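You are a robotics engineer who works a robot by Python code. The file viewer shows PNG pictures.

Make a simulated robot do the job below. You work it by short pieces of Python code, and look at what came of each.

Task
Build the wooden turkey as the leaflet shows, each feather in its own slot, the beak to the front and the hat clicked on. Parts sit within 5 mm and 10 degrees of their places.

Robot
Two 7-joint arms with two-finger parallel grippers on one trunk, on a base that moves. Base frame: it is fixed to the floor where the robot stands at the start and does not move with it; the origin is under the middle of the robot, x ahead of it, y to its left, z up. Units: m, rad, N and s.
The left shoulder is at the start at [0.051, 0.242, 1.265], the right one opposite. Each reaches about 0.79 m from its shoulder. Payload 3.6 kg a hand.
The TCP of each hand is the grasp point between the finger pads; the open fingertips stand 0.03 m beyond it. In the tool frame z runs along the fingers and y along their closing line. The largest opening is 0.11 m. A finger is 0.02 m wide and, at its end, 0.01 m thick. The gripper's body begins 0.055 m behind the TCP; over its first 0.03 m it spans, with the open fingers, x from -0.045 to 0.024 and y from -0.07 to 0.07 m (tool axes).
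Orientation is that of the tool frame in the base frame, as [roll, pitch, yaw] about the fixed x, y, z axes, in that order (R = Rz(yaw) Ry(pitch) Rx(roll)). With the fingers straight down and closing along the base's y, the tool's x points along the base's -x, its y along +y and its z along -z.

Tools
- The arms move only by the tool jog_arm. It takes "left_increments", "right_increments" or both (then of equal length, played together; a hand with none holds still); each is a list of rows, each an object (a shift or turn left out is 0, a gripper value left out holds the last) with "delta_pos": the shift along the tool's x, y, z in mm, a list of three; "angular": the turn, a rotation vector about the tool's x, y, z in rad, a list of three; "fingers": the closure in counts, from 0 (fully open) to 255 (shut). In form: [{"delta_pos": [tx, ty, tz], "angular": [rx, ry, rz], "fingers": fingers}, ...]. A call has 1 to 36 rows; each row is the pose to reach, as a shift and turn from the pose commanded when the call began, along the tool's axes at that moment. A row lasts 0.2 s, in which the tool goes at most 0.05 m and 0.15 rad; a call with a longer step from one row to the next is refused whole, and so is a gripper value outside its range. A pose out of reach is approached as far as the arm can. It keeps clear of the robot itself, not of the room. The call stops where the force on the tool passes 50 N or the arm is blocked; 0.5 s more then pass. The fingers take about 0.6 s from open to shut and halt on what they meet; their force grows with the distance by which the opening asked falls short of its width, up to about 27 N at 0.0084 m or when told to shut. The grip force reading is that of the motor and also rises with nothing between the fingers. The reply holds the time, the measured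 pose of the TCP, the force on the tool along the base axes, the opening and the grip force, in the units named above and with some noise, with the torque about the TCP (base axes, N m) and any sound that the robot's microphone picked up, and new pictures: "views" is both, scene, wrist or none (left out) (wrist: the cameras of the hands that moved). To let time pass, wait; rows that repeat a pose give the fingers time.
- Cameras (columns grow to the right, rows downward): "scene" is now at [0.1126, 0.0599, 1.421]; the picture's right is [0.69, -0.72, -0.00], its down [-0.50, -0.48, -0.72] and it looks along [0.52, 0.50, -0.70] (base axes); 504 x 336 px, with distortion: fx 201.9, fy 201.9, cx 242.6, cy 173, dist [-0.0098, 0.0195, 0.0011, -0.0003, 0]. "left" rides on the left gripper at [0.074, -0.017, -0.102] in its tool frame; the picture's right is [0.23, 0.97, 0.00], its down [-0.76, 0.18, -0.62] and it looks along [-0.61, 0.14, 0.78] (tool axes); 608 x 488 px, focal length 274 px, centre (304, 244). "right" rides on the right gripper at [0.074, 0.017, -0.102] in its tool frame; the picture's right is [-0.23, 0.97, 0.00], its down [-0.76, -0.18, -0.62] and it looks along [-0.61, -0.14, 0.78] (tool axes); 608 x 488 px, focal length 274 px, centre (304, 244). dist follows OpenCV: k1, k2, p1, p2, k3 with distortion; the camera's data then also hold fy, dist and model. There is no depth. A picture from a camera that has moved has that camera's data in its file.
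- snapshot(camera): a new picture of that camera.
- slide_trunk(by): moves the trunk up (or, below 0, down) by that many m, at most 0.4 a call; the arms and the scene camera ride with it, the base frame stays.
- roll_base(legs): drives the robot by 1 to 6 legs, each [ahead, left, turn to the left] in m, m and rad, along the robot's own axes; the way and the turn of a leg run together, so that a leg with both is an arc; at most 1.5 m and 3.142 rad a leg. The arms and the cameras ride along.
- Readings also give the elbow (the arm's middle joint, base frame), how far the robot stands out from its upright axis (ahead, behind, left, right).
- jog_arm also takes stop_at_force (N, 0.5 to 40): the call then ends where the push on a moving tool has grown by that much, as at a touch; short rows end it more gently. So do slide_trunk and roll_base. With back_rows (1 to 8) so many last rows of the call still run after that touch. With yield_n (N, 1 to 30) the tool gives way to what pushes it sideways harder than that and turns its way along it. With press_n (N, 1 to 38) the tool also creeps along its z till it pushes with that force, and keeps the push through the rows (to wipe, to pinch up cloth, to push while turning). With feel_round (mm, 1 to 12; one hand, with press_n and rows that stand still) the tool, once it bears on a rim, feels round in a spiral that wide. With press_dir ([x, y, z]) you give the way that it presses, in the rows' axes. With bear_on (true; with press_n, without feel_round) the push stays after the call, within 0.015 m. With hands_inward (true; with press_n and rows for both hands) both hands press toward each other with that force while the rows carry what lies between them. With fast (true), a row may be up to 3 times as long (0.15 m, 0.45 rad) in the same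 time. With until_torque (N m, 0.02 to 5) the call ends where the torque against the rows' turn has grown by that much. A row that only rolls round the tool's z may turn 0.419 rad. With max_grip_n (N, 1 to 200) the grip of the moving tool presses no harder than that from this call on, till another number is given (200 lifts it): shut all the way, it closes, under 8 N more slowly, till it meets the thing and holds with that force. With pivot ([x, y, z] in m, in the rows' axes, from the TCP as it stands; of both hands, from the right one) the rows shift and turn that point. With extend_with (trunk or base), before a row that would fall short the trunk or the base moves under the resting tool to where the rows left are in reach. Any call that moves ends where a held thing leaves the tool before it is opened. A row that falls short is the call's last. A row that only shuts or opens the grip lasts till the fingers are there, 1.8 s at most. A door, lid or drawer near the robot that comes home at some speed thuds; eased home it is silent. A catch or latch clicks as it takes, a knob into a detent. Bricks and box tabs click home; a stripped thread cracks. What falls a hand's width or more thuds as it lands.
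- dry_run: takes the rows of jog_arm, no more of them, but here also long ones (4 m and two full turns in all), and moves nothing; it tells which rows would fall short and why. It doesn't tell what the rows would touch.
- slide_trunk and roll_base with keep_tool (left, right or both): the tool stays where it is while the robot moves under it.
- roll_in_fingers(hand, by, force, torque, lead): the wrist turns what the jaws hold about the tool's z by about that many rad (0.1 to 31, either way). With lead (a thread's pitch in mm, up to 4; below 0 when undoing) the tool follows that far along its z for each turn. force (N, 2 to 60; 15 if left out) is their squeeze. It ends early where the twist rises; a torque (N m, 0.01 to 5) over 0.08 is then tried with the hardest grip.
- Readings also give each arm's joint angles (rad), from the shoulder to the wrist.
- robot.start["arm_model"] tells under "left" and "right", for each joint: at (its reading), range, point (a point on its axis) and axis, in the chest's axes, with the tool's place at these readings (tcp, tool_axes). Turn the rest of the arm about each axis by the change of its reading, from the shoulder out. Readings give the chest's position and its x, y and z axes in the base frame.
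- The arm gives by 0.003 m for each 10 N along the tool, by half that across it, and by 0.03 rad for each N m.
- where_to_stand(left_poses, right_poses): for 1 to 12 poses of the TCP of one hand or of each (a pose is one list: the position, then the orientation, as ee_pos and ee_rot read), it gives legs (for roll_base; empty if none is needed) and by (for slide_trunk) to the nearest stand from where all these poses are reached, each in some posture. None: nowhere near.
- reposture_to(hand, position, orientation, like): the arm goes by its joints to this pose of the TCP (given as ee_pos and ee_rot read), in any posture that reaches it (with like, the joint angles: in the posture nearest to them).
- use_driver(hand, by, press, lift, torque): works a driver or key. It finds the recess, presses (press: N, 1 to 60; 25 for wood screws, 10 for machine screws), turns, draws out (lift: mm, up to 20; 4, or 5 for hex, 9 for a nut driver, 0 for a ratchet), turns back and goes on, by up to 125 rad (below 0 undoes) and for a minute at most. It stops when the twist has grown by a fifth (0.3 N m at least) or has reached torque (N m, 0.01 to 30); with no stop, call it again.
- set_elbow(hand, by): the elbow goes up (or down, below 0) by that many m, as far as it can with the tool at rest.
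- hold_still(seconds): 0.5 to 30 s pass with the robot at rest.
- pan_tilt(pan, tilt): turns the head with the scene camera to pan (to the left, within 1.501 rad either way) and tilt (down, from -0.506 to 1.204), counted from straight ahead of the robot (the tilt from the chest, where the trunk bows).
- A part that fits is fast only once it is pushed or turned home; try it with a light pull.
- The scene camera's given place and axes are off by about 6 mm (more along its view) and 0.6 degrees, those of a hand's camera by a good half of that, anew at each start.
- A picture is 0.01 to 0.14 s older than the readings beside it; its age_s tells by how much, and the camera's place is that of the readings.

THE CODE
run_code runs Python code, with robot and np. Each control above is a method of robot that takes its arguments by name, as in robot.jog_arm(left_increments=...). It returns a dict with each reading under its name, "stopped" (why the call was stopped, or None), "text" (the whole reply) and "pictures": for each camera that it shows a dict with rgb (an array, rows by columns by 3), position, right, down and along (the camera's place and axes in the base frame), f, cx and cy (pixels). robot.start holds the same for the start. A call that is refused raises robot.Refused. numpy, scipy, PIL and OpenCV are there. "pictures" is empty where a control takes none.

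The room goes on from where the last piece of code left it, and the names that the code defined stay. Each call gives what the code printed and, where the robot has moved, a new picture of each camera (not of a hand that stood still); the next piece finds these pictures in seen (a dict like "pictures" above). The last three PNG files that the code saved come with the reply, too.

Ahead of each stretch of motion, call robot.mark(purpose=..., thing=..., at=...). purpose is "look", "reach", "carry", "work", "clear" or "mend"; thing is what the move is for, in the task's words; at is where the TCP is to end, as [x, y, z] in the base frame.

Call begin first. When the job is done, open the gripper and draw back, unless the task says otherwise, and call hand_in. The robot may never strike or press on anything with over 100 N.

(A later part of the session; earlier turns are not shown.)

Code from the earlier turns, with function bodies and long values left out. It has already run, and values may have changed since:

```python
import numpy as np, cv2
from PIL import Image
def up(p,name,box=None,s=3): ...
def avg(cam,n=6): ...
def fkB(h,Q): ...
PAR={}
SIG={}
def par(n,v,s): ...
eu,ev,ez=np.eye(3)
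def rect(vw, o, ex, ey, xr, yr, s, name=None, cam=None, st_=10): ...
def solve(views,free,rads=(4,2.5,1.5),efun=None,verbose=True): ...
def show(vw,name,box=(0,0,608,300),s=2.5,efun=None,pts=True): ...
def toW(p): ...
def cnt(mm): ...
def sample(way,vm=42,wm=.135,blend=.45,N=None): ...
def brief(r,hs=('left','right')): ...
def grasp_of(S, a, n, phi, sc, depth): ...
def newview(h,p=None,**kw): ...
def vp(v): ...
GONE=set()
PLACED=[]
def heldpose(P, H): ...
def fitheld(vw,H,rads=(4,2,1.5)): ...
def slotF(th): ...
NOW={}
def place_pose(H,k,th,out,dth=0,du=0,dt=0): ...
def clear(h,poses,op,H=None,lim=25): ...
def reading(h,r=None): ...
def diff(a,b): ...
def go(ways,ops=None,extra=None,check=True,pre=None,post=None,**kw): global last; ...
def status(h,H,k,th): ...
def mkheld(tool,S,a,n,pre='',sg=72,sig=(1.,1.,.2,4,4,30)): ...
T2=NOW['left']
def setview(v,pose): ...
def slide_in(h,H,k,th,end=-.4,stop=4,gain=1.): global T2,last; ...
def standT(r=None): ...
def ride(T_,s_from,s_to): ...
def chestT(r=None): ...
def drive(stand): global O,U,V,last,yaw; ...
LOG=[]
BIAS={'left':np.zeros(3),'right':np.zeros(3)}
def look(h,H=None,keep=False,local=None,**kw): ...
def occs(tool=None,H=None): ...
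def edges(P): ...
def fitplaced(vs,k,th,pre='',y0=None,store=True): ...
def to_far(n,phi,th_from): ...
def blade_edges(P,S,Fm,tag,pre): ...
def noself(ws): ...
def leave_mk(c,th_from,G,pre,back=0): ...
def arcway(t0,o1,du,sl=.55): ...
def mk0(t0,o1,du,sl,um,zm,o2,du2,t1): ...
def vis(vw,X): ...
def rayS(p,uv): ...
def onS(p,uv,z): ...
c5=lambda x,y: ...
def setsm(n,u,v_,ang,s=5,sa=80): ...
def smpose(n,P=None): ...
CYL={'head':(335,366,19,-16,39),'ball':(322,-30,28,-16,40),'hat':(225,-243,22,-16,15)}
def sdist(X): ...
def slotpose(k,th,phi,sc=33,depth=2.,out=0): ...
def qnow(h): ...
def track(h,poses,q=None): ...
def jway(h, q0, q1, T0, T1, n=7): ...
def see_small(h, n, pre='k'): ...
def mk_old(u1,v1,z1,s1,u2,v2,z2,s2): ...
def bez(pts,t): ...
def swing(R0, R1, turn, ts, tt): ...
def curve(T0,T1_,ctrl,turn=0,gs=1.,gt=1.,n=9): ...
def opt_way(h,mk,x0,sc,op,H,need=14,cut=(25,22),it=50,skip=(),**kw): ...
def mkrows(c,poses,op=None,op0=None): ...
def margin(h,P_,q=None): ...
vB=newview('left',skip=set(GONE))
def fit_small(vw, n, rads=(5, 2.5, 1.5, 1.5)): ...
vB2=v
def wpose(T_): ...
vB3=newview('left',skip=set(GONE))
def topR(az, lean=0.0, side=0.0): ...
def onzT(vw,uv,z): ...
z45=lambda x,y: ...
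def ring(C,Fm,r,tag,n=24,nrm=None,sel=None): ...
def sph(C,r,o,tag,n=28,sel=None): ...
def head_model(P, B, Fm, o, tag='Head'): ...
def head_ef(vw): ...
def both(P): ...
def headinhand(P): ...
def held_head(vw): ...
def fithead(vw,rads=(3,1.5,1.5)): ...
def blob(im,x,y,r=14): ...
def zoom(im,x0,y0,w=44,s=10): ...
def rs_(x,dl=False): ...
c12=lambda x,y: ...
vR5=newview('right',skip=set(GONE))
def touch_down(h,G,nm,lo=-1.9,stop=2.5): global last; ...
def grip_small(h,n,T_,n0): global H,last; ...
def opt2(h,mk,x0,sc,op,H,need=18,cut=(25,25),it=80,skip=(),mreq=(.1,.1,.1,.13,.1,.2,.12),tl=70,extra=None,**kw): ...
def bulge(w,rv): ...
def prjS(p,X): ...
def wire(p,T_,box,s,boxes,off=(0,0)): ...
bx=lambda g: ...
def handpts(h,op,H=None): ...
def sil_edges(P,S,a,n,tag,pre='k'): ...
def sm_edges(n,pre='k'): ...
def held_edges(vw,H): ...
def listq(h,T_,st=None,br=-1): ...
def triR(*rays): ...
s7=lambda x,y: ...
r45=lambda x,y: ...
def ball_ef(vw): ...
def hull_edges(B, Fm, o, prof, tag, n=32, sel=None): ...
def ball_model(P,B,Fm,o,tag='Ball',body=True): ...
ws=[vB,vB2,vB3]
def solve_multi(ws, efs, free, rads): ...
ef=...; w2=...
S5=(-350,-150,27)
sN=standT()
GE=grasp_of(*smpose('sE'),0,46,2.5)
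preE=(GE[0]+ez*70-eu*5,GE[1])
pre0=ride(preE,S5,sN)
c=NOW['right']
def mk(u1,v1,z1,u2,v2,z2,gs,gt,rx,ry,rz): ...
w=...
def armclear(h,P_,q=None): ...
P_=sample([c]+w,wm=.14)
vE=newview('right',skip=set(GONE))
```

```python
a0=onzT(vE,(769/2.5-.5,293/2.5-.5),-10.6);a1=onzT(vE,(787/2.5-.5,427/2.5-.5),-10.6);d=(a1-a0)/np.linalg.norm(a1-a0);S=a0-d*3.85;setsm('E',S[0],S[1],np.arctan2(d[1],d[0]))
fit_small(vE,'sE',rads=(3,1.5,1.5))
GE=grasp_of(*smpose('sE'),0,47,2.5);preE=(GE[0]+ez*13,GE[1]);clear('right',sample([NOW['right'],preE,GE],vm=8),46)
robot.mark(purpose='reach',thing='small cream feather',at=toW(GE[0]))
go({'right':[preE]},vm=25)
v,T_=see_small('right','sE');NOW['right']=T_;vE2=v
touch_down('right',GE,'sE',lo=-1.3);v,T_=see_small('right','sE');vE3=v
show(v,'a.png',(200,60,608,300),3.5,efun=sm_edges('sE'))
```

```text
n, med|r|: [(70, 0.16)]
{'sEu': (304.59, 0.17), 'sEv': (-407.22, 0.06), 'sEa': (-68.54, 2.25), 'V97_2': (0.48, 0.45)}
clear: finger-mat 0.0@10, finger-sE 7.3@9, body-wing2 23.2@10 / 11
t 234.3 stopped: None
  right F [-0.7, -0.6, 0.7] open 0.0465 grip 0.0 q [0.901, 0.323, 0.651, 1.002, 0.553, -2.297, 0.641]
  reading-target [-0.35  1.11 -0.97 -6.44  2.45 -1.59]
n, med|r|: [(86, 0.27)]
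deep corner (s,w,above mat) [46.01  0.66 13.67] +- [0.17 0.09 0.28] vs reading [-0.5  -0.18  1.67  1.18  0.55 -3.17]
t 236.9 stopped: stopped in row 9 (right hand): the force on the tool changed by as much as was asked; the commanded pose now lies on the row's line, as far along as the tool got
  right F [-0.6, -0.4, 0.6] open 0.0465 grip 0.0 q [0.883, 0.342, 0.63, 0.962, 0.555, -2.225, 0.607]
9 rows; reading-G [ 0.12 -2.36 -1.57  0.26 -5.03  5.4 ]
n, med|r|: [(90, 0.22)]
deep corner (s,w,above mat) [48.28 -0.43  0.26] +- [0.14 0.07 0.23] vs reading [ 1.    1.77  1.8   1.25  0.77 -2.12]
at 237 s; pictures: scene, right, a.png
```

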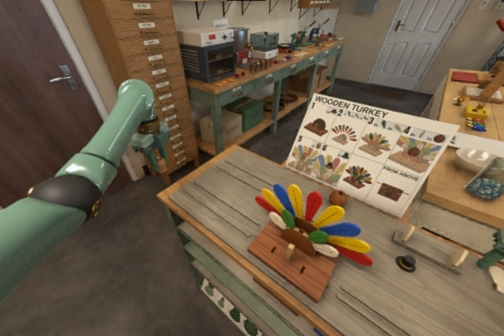

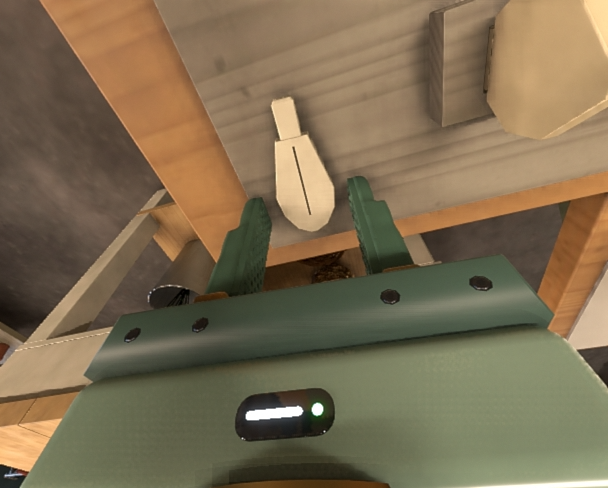

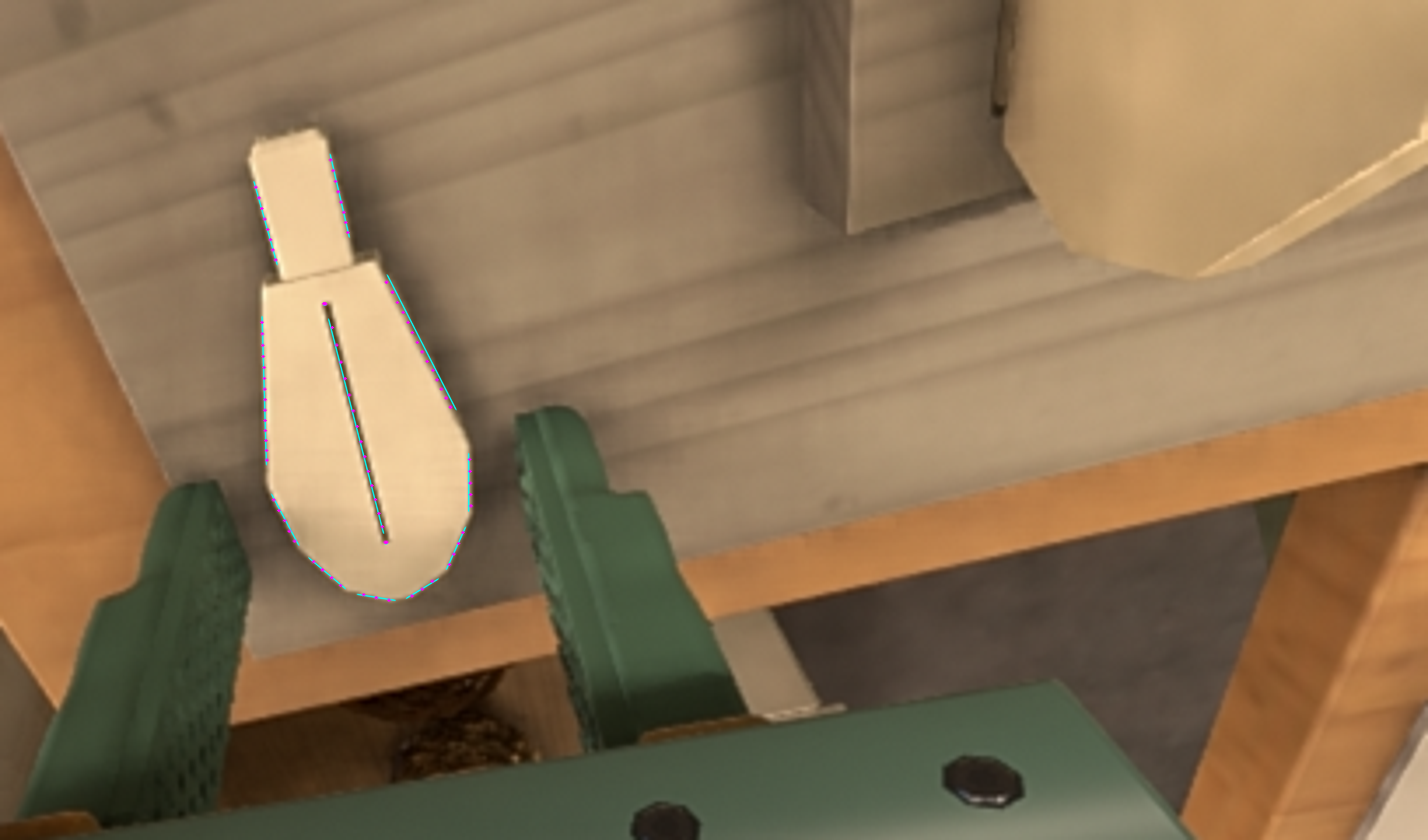

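```python
S,a,nn=smpose('sE');Gc=(T_[0]-a*1.5+np.cross(nn,a)*.3,T_[1]);rows=mkrows(T_,[Gc,Gc]);rows[1]['fingers']=255
last=robot.jog_arm(right_increments=rows);brief(last,['right']);NOW['right']=Gc
H=mkheld(Gc,*smpose('sE'),pre='k',sg=29.3,sig=(1.5,1.,.1,4,4,30));par('h2',.15,.12);GONE.add('sE')
v=newview('right',skip=set(GONE));setview(v,Gc);fitheld(v,H);LOG.append(v);par('h2',PAR['h2'],.04)
Sx,Fx=heldpose(PAR,H);print('phi',np.degrees(np.arctan2(-Fx[2,0],-Fx[2,2])).round(1),'corner',((np.array([-10,0,30])-Sx)@Fx).round(2))
c=NOW['right'];T1=place_pose(H,'f',0,31);up1=(c[0]+ez*45,c[1]);clear('right',[place_pose(H,'f',0,o) for o in(31,15,0)],32,H)
def mk(u1,v1,z1,u2,v2,z2,gs,gt,o,rx,ry,rz):
    e_=place_pose(H,'f',0,o);return bulge(curve(up1,(e_[0]-eu*6,e_[1]),[[u1,v1,z1],[u2,v2,z2]],0,abs(gs),abs(gt)),[rx,ry,rz])+[T1]
w,x=opt2('right',mk,[280,-370,200,20,-100,300,.8,1.,66,0,0,0],[15,15,15,12,15,15,.08,.08,3,.06,.06,.06],32,H,need=20,cut=(46,25),it=110,tl=45,mreq=(.1,.1,.1,.22,.1,.25,.25),wm=.14)
if w:
    clear('right',sample([c]+w,vm=10,wm=.05)[3:],32,H);print(armclear('right',sample([c]+w)))
    for d in([0,0,0],[-6,0,0],[-4,-4,4],[3,4,4]):
        w2=[(p_+np.array(d)*min(1,i/2),R_) for i,(p_,R_) in enumerate(w)];P_=sample([c]+w2,wm=.14);P_+=[(place_pose(H,'f',0,o)[0]+d,T1[1]) for o in(15,0)];print(len(P_),robot.dry_run(right_increments=mkrows(c,P_[:36]))['text'][:140])
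```

```text
t 237.5 stopped: None
  right F [-0.5, 0.0, 1.1] open 0.0303 grip 27.1 q [0.88, 0.337, 0.635, 0.972, 0.555, -2.236, 0.609]
n, med|r|: [(74, 0.16)]
in hand (a,w,n mm; roll,pitch,yaw mrad): [-0.63 -0.44  0.11 -3.37 -3.    1.22] +- [0.08 0.04 0.11 3.84 3.17 1.55]
phi -0.1 corner [47.4   0.29 -2.4 ]
clear: held-arcf -4.0@2, finger-f+30 -1.3@2, finger-f-30 -0.9@2, held-f+30 8.9@2, held-f-30 8.9@2, cam-mat 15.3@2, held-arcb 19.1@0, finger-arcb 22.3@2, finger-b-18 23.0@0, held-b+0 23.1@0, held-b-18 23.1@2, held-b+18 23.1@2, finger-b+0 23.1@0, finger-b+18 23.2@2 / 3
59 tries
clear 21.0 length 778 rows 18 [368.76, -297.07, 243.44, 31.91, -109.69, 298.12, 0.95, 1.07, 72.03, -0.02, 0.01, -0.36] margins [1.52 0.11 1.45 0.24 2.25 0.32 1.1 ] end [ 0.38  0.03 -1.12  1.84 -0.62 -2.06  1.9 ] every row is in reach
clear: held-arcf 14.2@65, held-f-30 16.0@65, held-f+30 16.0@65, held-arcb 19.1@65, held-b-18 21.0@52, held-b-36 22.8@47, finger-b-18 23.0@65, held-b+0 23.1@65, finger-b+0 23.1@65, finger-b+18 23.2@65, held-b+18 23.5@65 / 66
(np.float64(42.0), 'mat')
20 every row is in reach
20 every row is in reach
20 every row is in reach
20 every row is in reach
at 238 s; pictures: scene, right
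```

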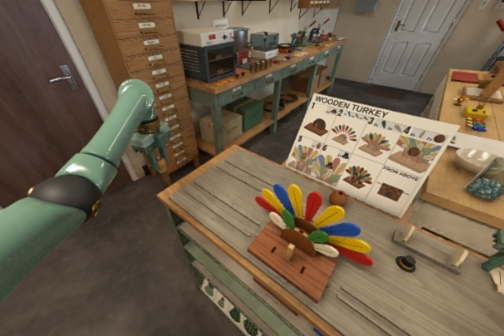

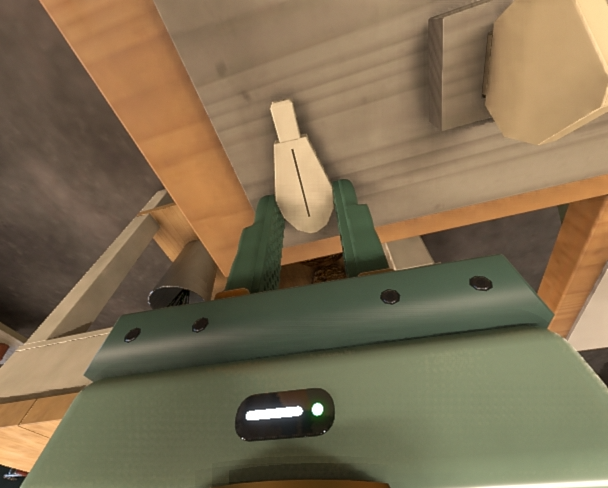

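```python
robot.mark(purpose='carry',thing='small cream feather',at=toW(place_pose(H,'f',0,0)[0]))
go({'right':w},wm=.14,vm=33)
v=look('right',H);q=status('right',H,'f',0);show(v,'a.png',(60,0,560,290),3,efun=lambda P:edges(P))
```

```text
t 242.3 stopped: None
  right F [-1.0, -0.2, -0.2] open 0.0303 grip 27.0 q [0.456, 0.063, -1.189, 1.838, -0.48, -2.183, 2.009]
  reading-target [-0.88 -0.1   0.23  8.82  1.71 -2.9 ]
n, med|r|: [(76, 0.18)]
in hand (a,w,n mm; roll,pitch,yaw mrad): [-0.51 -0.3   0.12  0.88 -4.98  0.38] +- [0.06 0.04 0.04 3.84 3.2  1.65]
score 300 view offset [-0.72  1.82 -0.91 -1.62  5.36  4.81] +- [0.04 0.02 0.02]
  vs readings [-0.84  1.76 -1.08]
quill end (out,w,n): [12.82  2.5   1.55] shoulder: [29.67  2.36  1.47] axis tilt mrad [-8.5 -4.9] roll 6.5
at 242 s; pictures: scene, right, a.png
```

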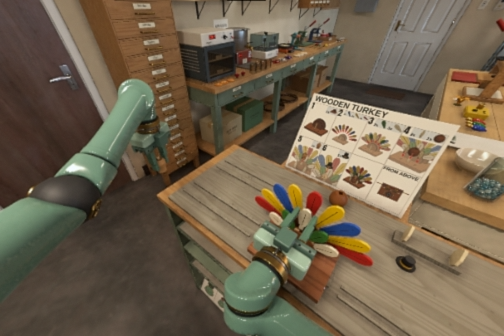

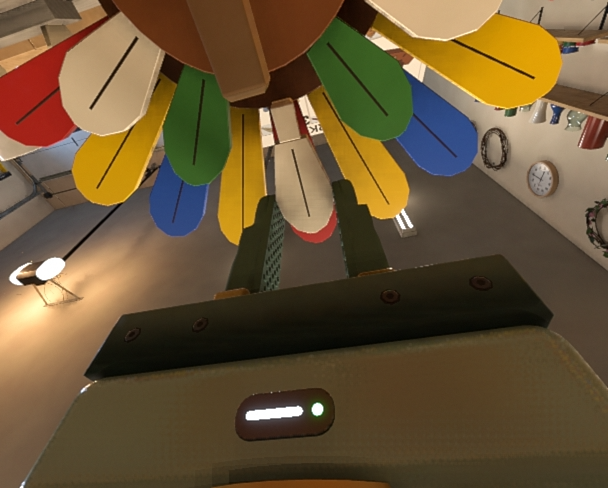

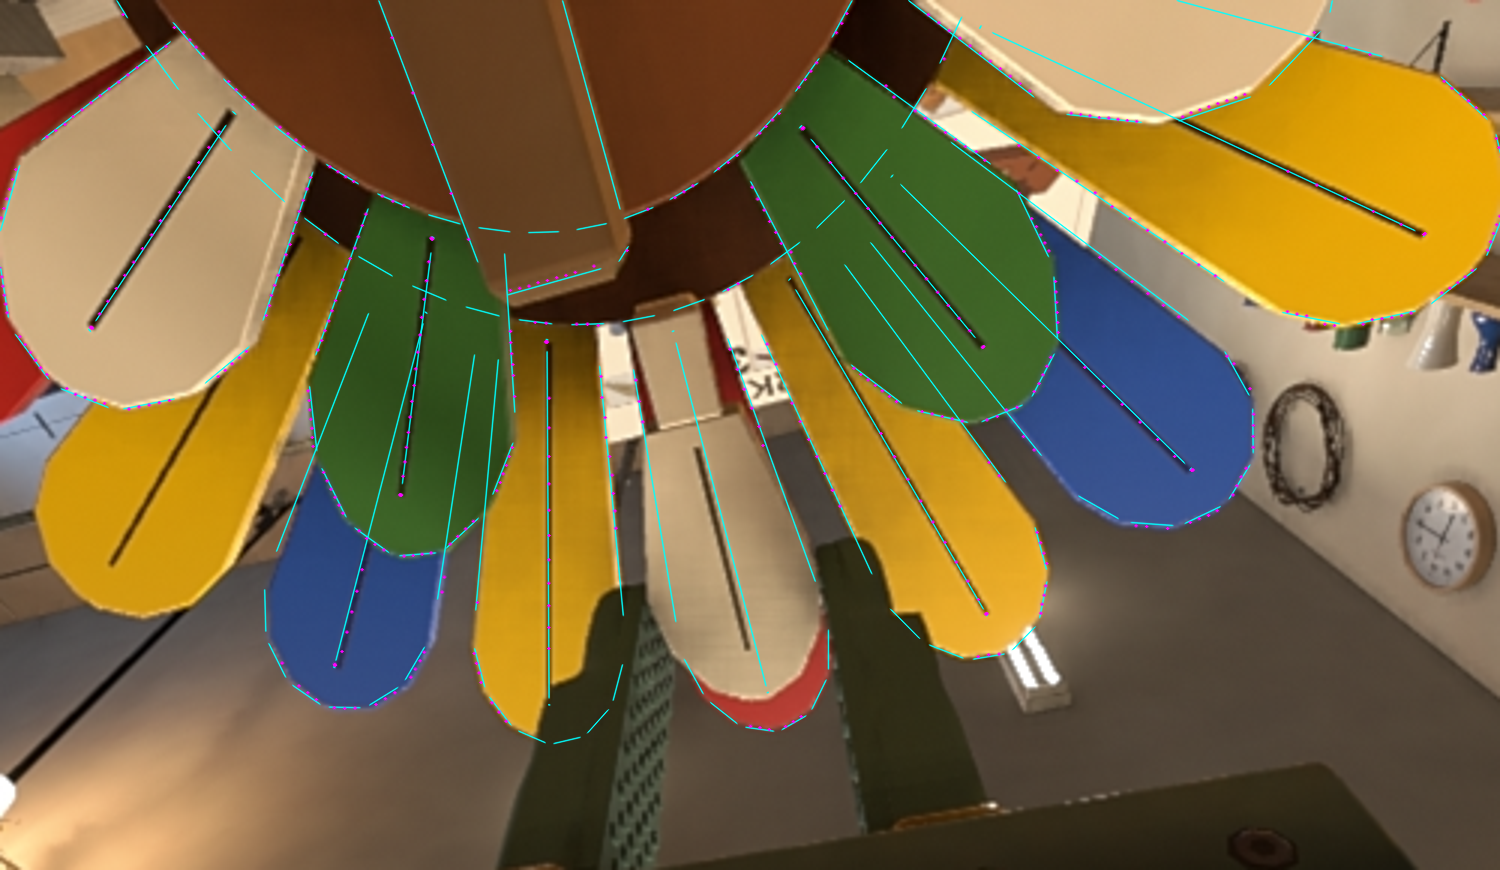

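```python
BIAS['right']=np.array([-.7,1.2,-1.])
T1=place_pose(H,'f',0,20.5);go({'right':[T1]},vm=8)
v=look('right',H);print(diff(NOW['right'],T1));q=status('right',H,'f',0)
if abs(q[1])<1.3 and abs(q[2])<1.1: v,q=slide_in('right',H,'f',0,end=.8,gain=.8)
show(v,'a.png',(170,30,450,270),4.5,efun=lambda P:edges(P))
```

```text
t 243.3 stopped: None
  right F [0.1, 0.8, 0.4] open 0.0303 grip 27.0 q [0.449, 0.077, -1.19, 1.822, -0.49, -2.169, 2.023]
  reading-target [ 1.33 -2.46  1.69  0.49 -4.97  5.34]
n, med|r|: [(70, 0.15)]
in hand (a,w,n mm; roll,pitch,yaw mrad): [-0.53 -0.32  0.12  0.52 -5.52 -4.32] +- [0.06 0.04 0.04 3.84 3.2  1.83]
score 286 view offset [-1.42  0.76 -1.21 -0.25  0.14  4.43] +- [0.04 0.02 0.02]
  vs readings [-1.42  1.03 -1.17]
[ 0.67 -0.39  0.64 -0.04 -4.57  6.73]
quill end (out,w,n): [ 4.4  -0.01 -0.94] shoulder: [21.25 -0.09 -0.85] axis tilt mrad [-4.7  5.1] roll 6.4
quill end (out,w,n): [ 4.4  -0.01 -0.94] shoulder: [21.25 -0.09 -0.85] axis tilt mrad [-4.7  5.1] roll 6.4
t 246.0 stopped: None
  right F [-1.1, 2.5, -0.7] open 0.0303 grip 26.8 q [0.44, 0.084, -1.21, 1.766, -0.492, -2.171, 2.087]
  F (a,w,n): [-0.7  2.7  0. ]
n, med|r|: [(35, 0.27)]
in hand (a,w,n mm; roll,pitch,yaw mrad): [-0.12 -0.65  0.11 -0.89 -0.45 23.67] +- [0.11 0.05 0.04 3.94 3.94 3.88]
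score 300 view offset [-1.63  1.39 -1.39 -1.28  1.39  5.35] +- [0.03 0.02 0.02]
  vs readings [-1.26  1.6  -1.35]
quill end (out,w,n): [-15.53  -1.98  -0.06] shoulder: [ 1.31 -1.54 -0.03] axis tilt mrad [26.1  1.7] roll 0.3
at 246 s; pictures: scene, right, a.png
```

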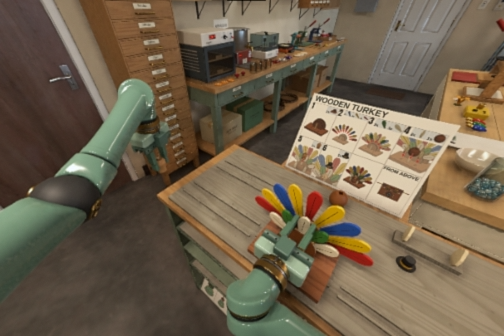

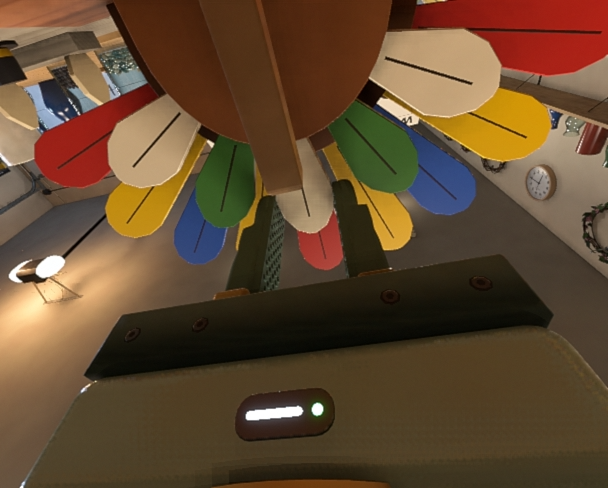

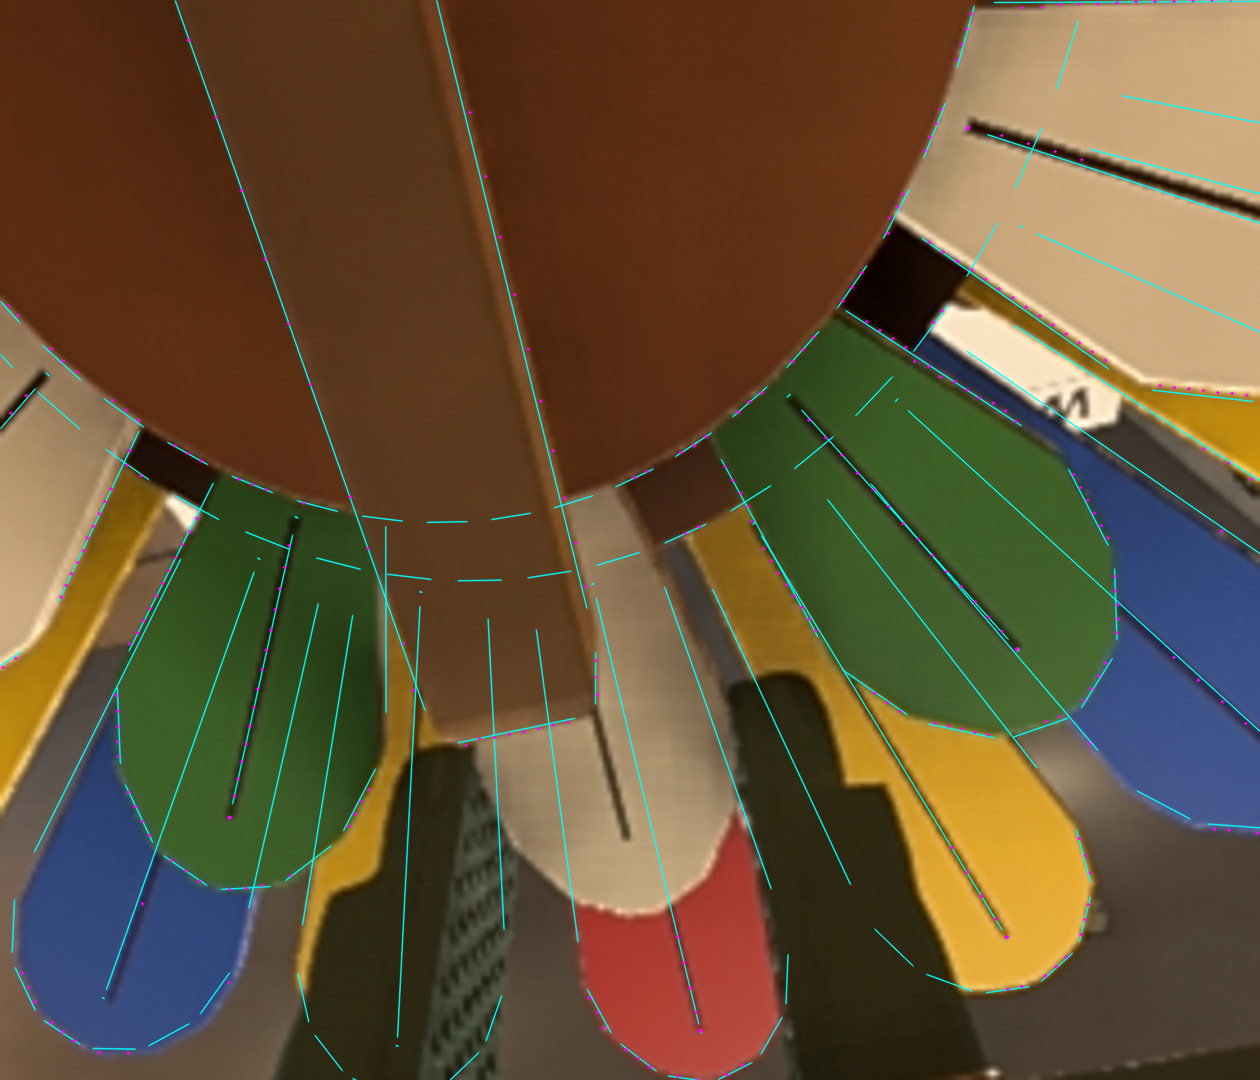

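```python
F0=slotF(0);c=NOW['right']=T2;PLACED.append(('f',0,'k'))
rel=[(c[0]+F0[:,1]*.9,c[1]),(c[0]+F0[:,1]*.9,c[1])];p2=(rel[1][0]+ez*40-eu*2,c[1])
rows=mkrows(c,rel+sample([rel[1],p2],vm=14));rows[1]['fingers']=int(round(cnt(35.5)))
robot.mark(purpose='clear',thing='small cream feather',at=toW(p2[0]))
last=robot.jog_arm(right_increments=rows);brief(last,['right']);NOW['right']=p2
v=look('right',None,local=True);vv=dict(v,occ=[])
fitplaced([vv],'f',0,'k',y0=20)
for th in(-60,-30,30): fitplaced([vv],'f',th,'k',store=False)
show(v,'a.png',(60,0,560,290),3,efun=lambda P:edges(P))
```

```text
t 247.8 stopped: None
  right F [-0.2, -0.2, 0.3] open 0.0354 grip 0.0 q [0.464, 0.059, -1.183, 1.861, -0.478, -2.199, 1.972]
score 275 view offset [-1.24  1.09 -1.17 -0.06  2.88  6.6 ] +- [0.04 0.02 0.02]
  vs readings [-0.89  1.09 -0.95]
Lf+0 pts 79 shoulder (out,w,n) [-0.5 -0.3  0.3] lean in plane 0.6, out of plane 1.7 deg middle off [-0.5 -0.   1.2]
Lf-60 pts 71 shoulder (out,w,n) [-1.  -0.7  1. ] lean in plane -2.5, out of plane 2.3 deg middle off [-1.1 -1.9  2.1]
Lf-30 pts 79 shoulder (out,w,n) [ 0.  -0.5  0.4] lean in plane -3.8, out of plane -0.2 deg middle off [-0.  -2.4  0.3]
Lf+30 pts 82 shoulder (out,w,n) [0.1 0.8 0.2] lean in plane 4.0, out of plane -1.1 deg middle off [ 0.   2.7 -0.4]
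at 248 s; pictures: scene, right, a.png
```

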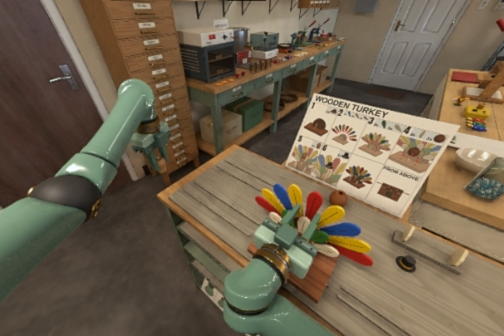

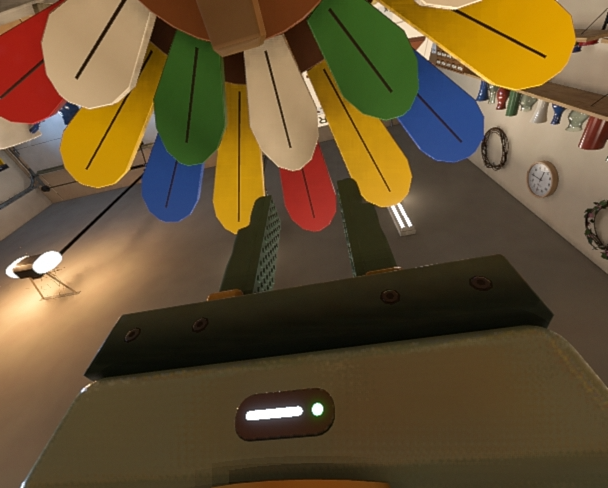

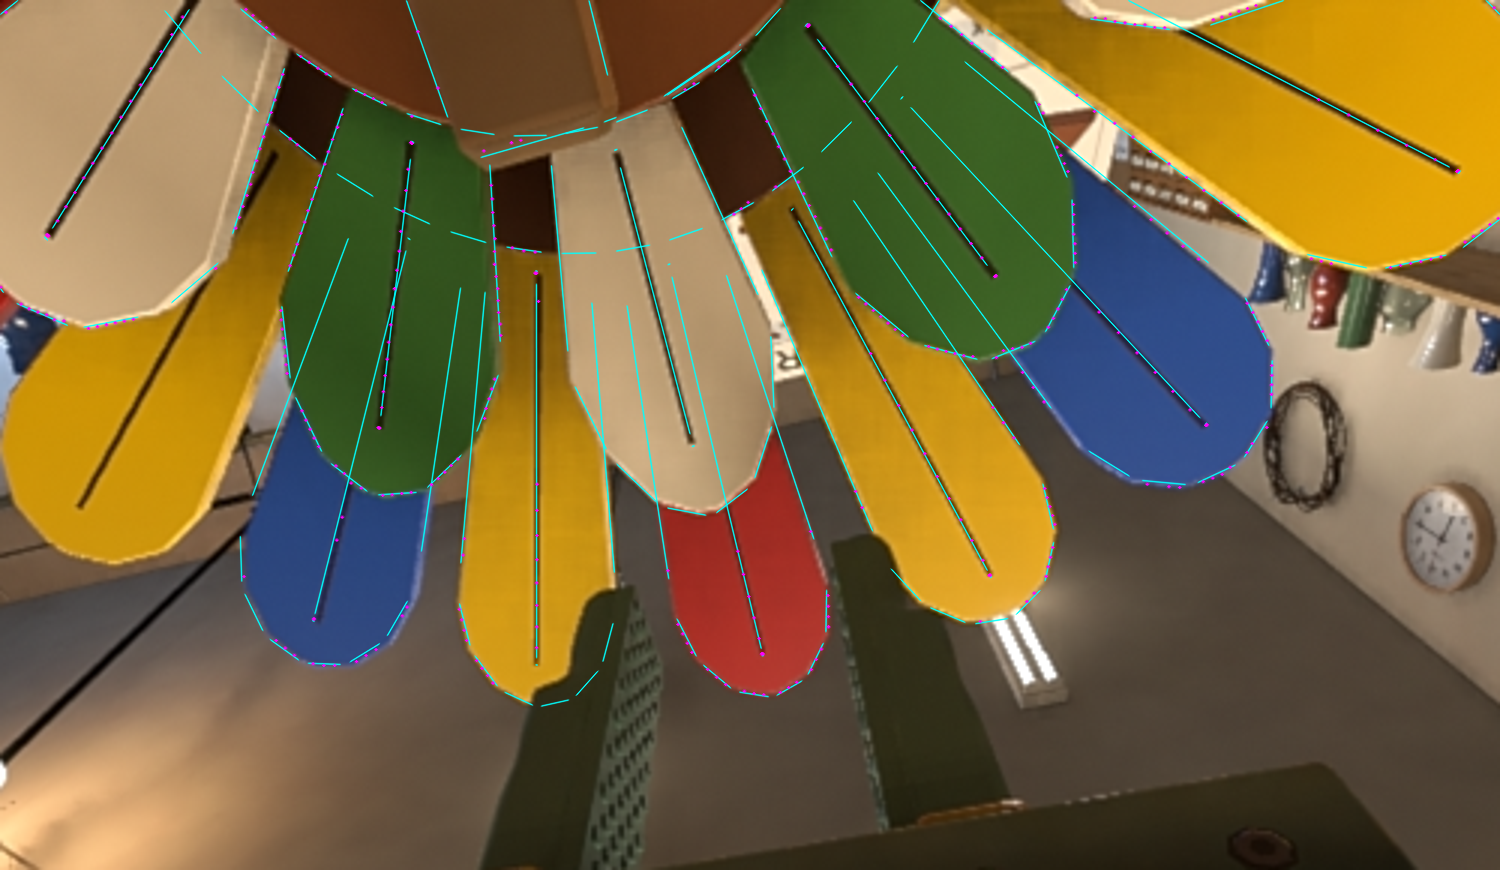

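```python
ims=[rect(w_,[300,-331,0],eu,ez,(-45,45),(-10,70),7) for w_ in(vE,vE2)]+[rect(vR5,[300,-232,0],eu,ez,(-45,45),(-10,70),7),rect(LOG[[i for i,w_ in enumerate(LOG) if w_ is v][0]-1],[300,-326,0],eu,ez,(-45,45),(-10,70),7)]
Image.fromarray(np.vstack([np.hstack(ims[:2]),np.hstack(ims[2:])])).save('a.png')
up(vB['p'],'b.png',(470,0,608,140),7)
p=avg('scene',10);up(p,'c.png',(280,85,470,225),7)
```

```text
at 248 s; pictures: a.png, b.png, c.png
```

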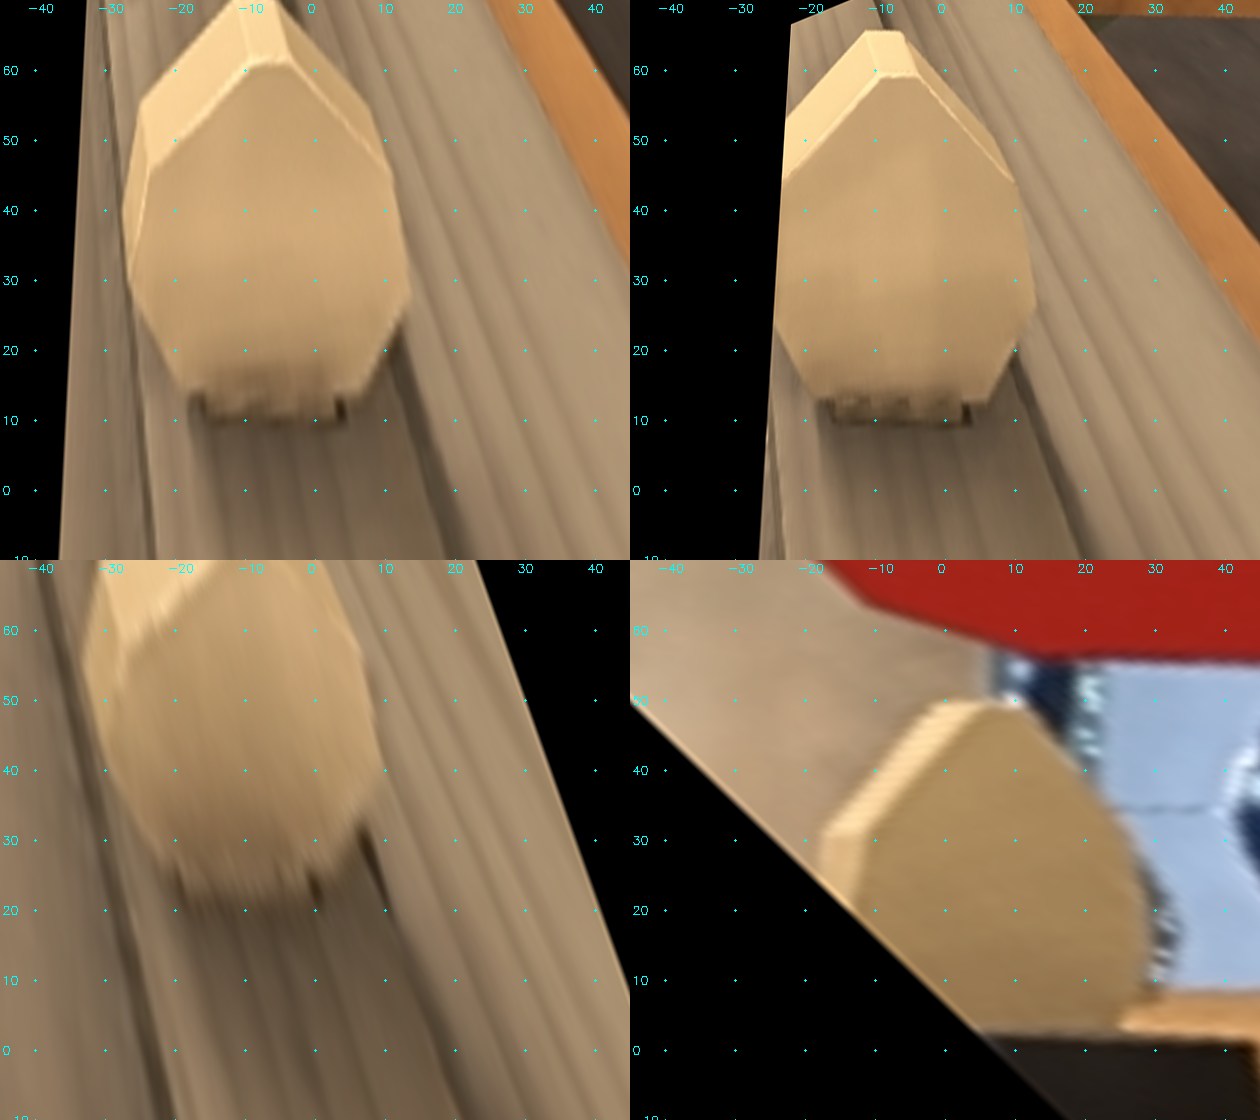

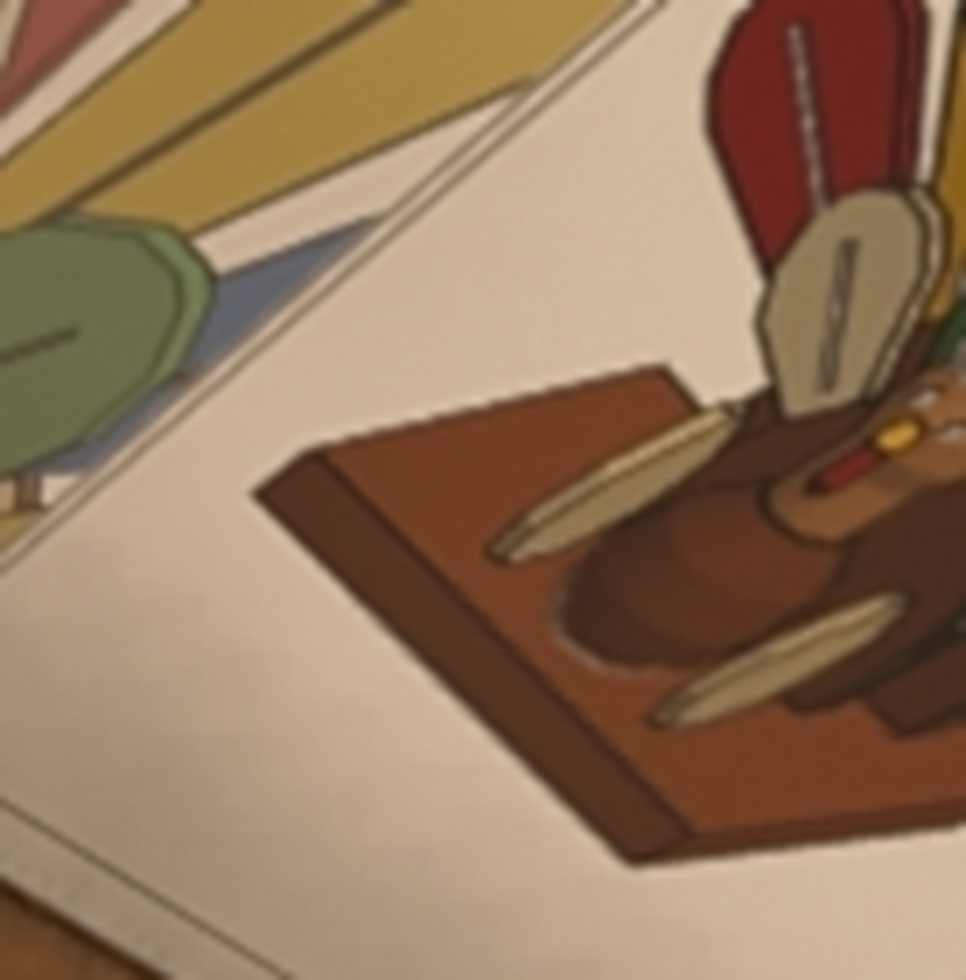

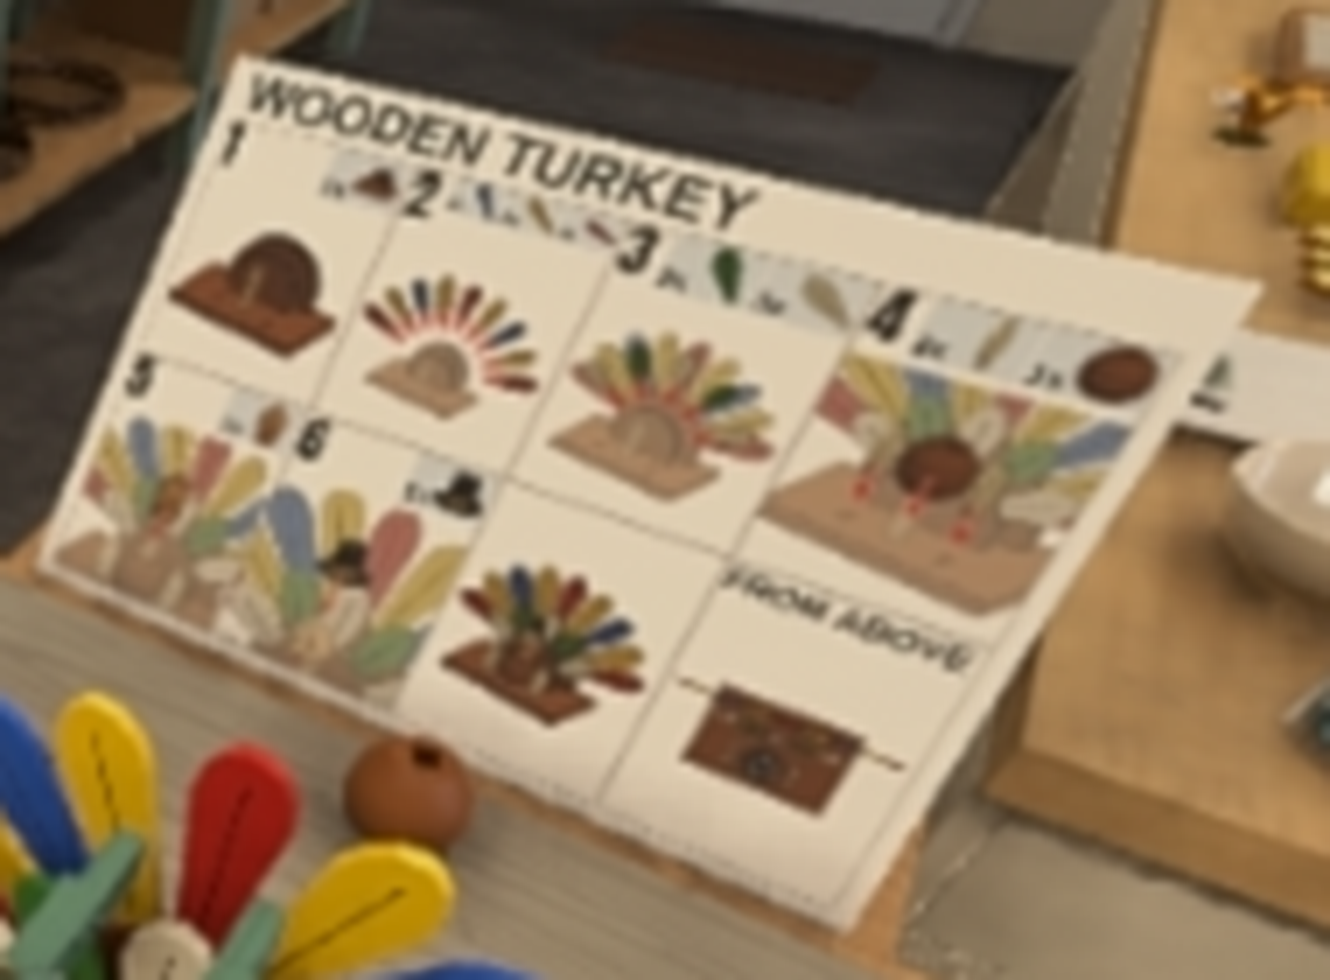

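```python
par('Qt',47.5,1);par('Qc',22,2)
def ballgrasp(B,az,lean,cz=18): Rm=topR(az,lean);return B+ez*23.5-Rm[:,2]*cz,Rm
BQ=np.array([PAR['Qu'],PAR['Qv'],-16]);azq=180+np.degrees(PAR['Qa']/1000);CYL.pop('ball',None)
for lean in(14,20):
    GQ=ballgrasp(BQ,azq,lean);print('lean',lean);clear('right',[GQ,(GQ[0]+ez*60,GQ[1])],76,lim=45);listq('right',GQ)
    for z in(78,0):
        T_=ballgrasp(np.array([40,0,z]),180,lean);print(' place',z,end=' ');clear('right',[T_],70,lim=30);listq('right',T_)
```

```text
lean 14
clear: finger-mat 9.4@0, body-leaflet 30.3@0, finger-leaflet 32.4@0 / 2
    [1.05, -0.29, 0.52, 0.83, -0.04, -1.71, 0.45] 0.11 [6.0, -156.0, 205.0]
    [1.01, -0.18, 0.21, 0.83, 0.27, -1.79, 0.61] 0.23 [18.0, -180.0, 192.0]
    [1.0, -0.05, -0.1, 0.83, 0.57, -1.82, 0.76] 0.36 [33.0, -207.0, 189.0]
    [1.71, 0.17, -2.49, 0.83, 2.4, -0.92, 0.84] 0.08 [98.0, -232.0, 349.0]
    [1.04, 0.1, -0.46, 0.83, 0.9, -1.78, 0.9] 0.5 [54.0, -236.0, 197.0]
    [1.12, 0.2, -0.77, 0.83, 1.14, -1.69, 0.99] 0.6 [71.0, -255.0, 214.0]
    [1.54, 0.29, -1.96, 0.83, 1.94, -1.17, 1.0] 0.6 [105.0, -261.0, 311.0]
    [1.23, 0.28, -1.14, 0.83, 1.4, -1.55, 1.04] 0.68 [87.0, -268.0, 241.0]
    [1.36, 0.32, -1.47, 0.83, 1.61, -1.4, 1.05] 0.72 [98.0, -271.0, 269.0]
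 place 78 clear:  / 1
    [2.16, 0.06, -2.27, 1.92, 1.97, -1.12, 2.48] 0.29 [57.0, -211.0, 490.0]
    [1.91, 0.22, -2.01, 1.92, 1.9, -1.5, 2.61] 0.39 [95.0, -242.0, 423.0]
    [1.61, 0.3, -1.7, 1.92, 1.89, -1.92, 2.73] 0.27 [108.0, -262.0, 339.0]
    [1.35, 0.3, -1.43, 1.92, 1.94, -2.3, 2.85] 0.15 [97.0, -267.0, 269.0]
 place 0 clear: finger-base 9.4@0, body-f+0 21.7@0, finger-mat 25.4@0, body-f+30 25.7@0, body-f-30 25.7@0, finger-post 29.0@0 / 1
    [2.07, -0.12, -2.49, 1.84, 1.81, -0.84, 2.52] 0.08 [40.0, -162.0, 460.0]
    [1.9, 0.06, -2.28, 1.84, 1.73, -1.16, 2.59] 0.29 [79.0, -201.0, 414.0]
    [1.7, 0.2, -2.05, 1.84, 1.69, -1.48, 2.63] 0.37 [99.0, -234.0, 356.0]
    [1.44, 0.29, -1.76, 1.84, 1.66, -1.83, 2.67] 0.33 [99.0, -261.0, 284.0]
    [1.02, 0.27, -1.3, 1.84, 1.63, -2.36, 2.71] 0.29 [55.0, -278.0, 179.0]
    [0.78, 0.17, -1.03, 1.84, 1.63, -2.71, 2.74] 0.15 [5.0, -271.0, 126.0]
lean 20
clear: finger-mat 8.8@0, finger-leaflet 31.6@0, body-leaflet 38.8@0 / 2
    [0.94, -0.31, 0.44, 1.0, -0.0, -1.67, 0.41] 0.09 [-15.0, -156.0, 180.0]
    [0.9, -0.13, 0.06, 1.0, 0.37, -1.76, 0.65] 0.27 [6.0, -197.0, 164.0]
    [0.91, 0.03, -0.24, 1.0, 0.65, -1.77, 0.82] 0.43 [27.0, -231.0, 165.0]
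    [0.97, 0.17, -0.56, 1.0, 0.91, -1.71, 0.96] 0.58 [51.0, -261.0, 180.0]
    [1.75, 0.21, -2.49, 1.0, 2.12, -0.76, 1.02] 0.08 [103.0, -246.0, 362.0]
    [1.07, 0.29, -0.87, 1.0, 1.12, -1.6, 1.06] 0.69 [72.0, -282.0, 204.0]
    [1.64, 0.31, -2.18, 1.0, 1.87, -0.94, 1.12] 0.39 [110.0, -270.0, 335.0]
    [1.2, 0.36, -1.18, 1.0, 1.3, -1.47, 1.12] 0.76 [89.0, -293.0, 233.0]
    [1.34, 0.39, -1.49, 1.0, 1.47, -1.32, 1.16] 0.79 [101.0, -295.0, 265.0]
    [1.49, 0.38, -1.82, 1.0, 1.64, -1.15, 1.16] 0.75 [109.0, -288.0, 299.0]
 place 78 clear:  / 1
    [2.38, -0.21, -2.49, 1.96, 1.99, -0.78, 2.47] 0.08 [-17.0, -160.0, 538.0]
    [2.06, 0.09, -2.17, 1.96, 1.85, -1.35, 2.68] 0.32 [70.0, -214.0, 464.0]
    [1.86, 0.2, -1.96, 1.96, 1.84, -1.66, 2.76] 0.24 [96.0, -236.0, 407.0]
    [1.64, 0.26, -1.75, 1.96, 1.84, -1.97, 2.83] 0.17 [105.0, -251.0, 346.0]
 place 0 clear: finger-base 8.8@0, finger-mat 24.8@0, finger-post 29.0@0, finger-arcf 30.0@0 / 1
    [0.33, -0.24, -0.6, 1.87, 0.74, -2.69, 2.04] 0.17 [-149.0, -220.0, 72.0]
    [2.08, -0.17, -2.49, 1.87, 1.7, -0.92, 2.71] 0.08 [29.0, -149.0, 459.0]
    [1.85, 0.06, -2.24, 1.87, 1.65, -1.33, 2.75] 0.25 [80.0, -197.0, 400.0]
    [1.65, 0.18, -2.02, 1.87, 1.62, -1.63, 2.77] 0.23 [97.0, -229.0, 341.0]
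    [0.73, 0.14, -1.04, 1.87, 1.53, -2.78, 2.78] 0.08 [-8.0, -269.0, 115.0]
    [1.34, 0.27, -1.69, 1.87, 1.6, -2.02, 2.79] 0.22 [91.0, -259.0, 258.0]
    [1.07, 0.26, -1.4, 1.87, 1.57, -2.36, 2.79] 0.21 [61.0, -273.0, 189.0]
at 248 s; pictures: none, as the robot has not moved
```

```python
CYL['ball']=(323,-32,30,-16,34);DAZ=10
GQ=ballgrasp(BQ,azq+DAZ,14);preQ=(GQ[0]+ez*58-eu*6,GQ[1]);c=NOW['right']
def mk(u1,v1,z1,u2,v2,z2,gs,gt,rx,ry,rz): return bulge(curve(c,preQ,[[u1,v1,z1],[u2,v2,z2]],0,abs(gs),abs(gt)),[rx,ry,rz])[1:]
w,x=opt2('right',mk,[30,-20,330,260,-40,340,1.2,1.,0,0,0],[12,15,15,15,15,15,.1,.1,.06,.06,.06],78,None,need=20,cut=(25,5),it=90,tl=40,mreq=(.1,.15,.1,.25,.1,.25,.25),wm=.14)
if w:
    clear('right',sample([c]+w,vm=10,wm=.05)[3:],78);P_=sample([c]+w);print(armclear('right',P_+[GQ]))
    for (q,e,el),T_ in list(zip(track('right',P_),P_))[::2]: print(q.round(2),round(e,4),el.round(0),T_[0].round(0))
    for d in([0,0,0],[-6,0,0],[4,4,4]):
        w2=[(p_+np.array(d)*min(1,i/2),R_) for i,(p_,R_) in enumerate(w+[GQ])];P_=sample([c]+w2,wm=.14,vm=33);print(len(P_),robot.dry_run(right_increments=mkrows(c,P_[:36]))['text'][:140])
```

```text
80 tries
clear 20.1 length 470 rows 13 [27.86, 14.25, 265.93, 273.07, -85.23, 266.72, 1.09, 0.93, 0.06, 0.07, 0.02] margins [1.63 0.16 1.45 0.37 2.1  0.39 1.19] end [ 1.01 -0.04 -0.08  1.03  0.76 -2.1   0.73] every row is in reach
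clear: finger-b-18 17.0@3, finger-ball 19.3@36, finger-b+18 19.4@4 / 37
(np.float64(14.0), 'b-36')
[ 0.47  0.04 -1.15  1.92 -0.41 -2.21  1.89] 0.0 [ -84. -269.   69.] [ 61.   1. 158.]
[ 0.49 -0.07 -0.95  2.1  -0.14 -2.3   1.59] 0.0 [ -89. -238.   77.] [ 77.  -5. 205.]
[ 0.55 -0.17 -0.64  2.14  0.17 -2.38  1.33] 0.0 [ -84. -207.   93.] [122. -20. 226.]
[ 0.66 -0.24 -0.3   2.02  0.45 -2.46  1.12] 0.0 [ -62. -183.  117.] [184. -37. 221.]
[ 0.8  -0.2  -0.07  1.73  0.65 -2.45  0.97] 0.0 [ -22. -184.  144.] [250. -48. 187.]
[ 0.92 -0.08 -0.04  1.32  0.75 -2.28  0.84] 0.0 [  19. -203.  168.] [297. -43. 125.]
[ 1.01 -0.04 -0.08  1.03  0.76 -2.1   0.73] 0.0 [  39. -208.  189.] [313. -35.  83.]
16 every row is in reach
16 every row is in reach
16 every row is in reach
at 248 s; pictures: scene
```

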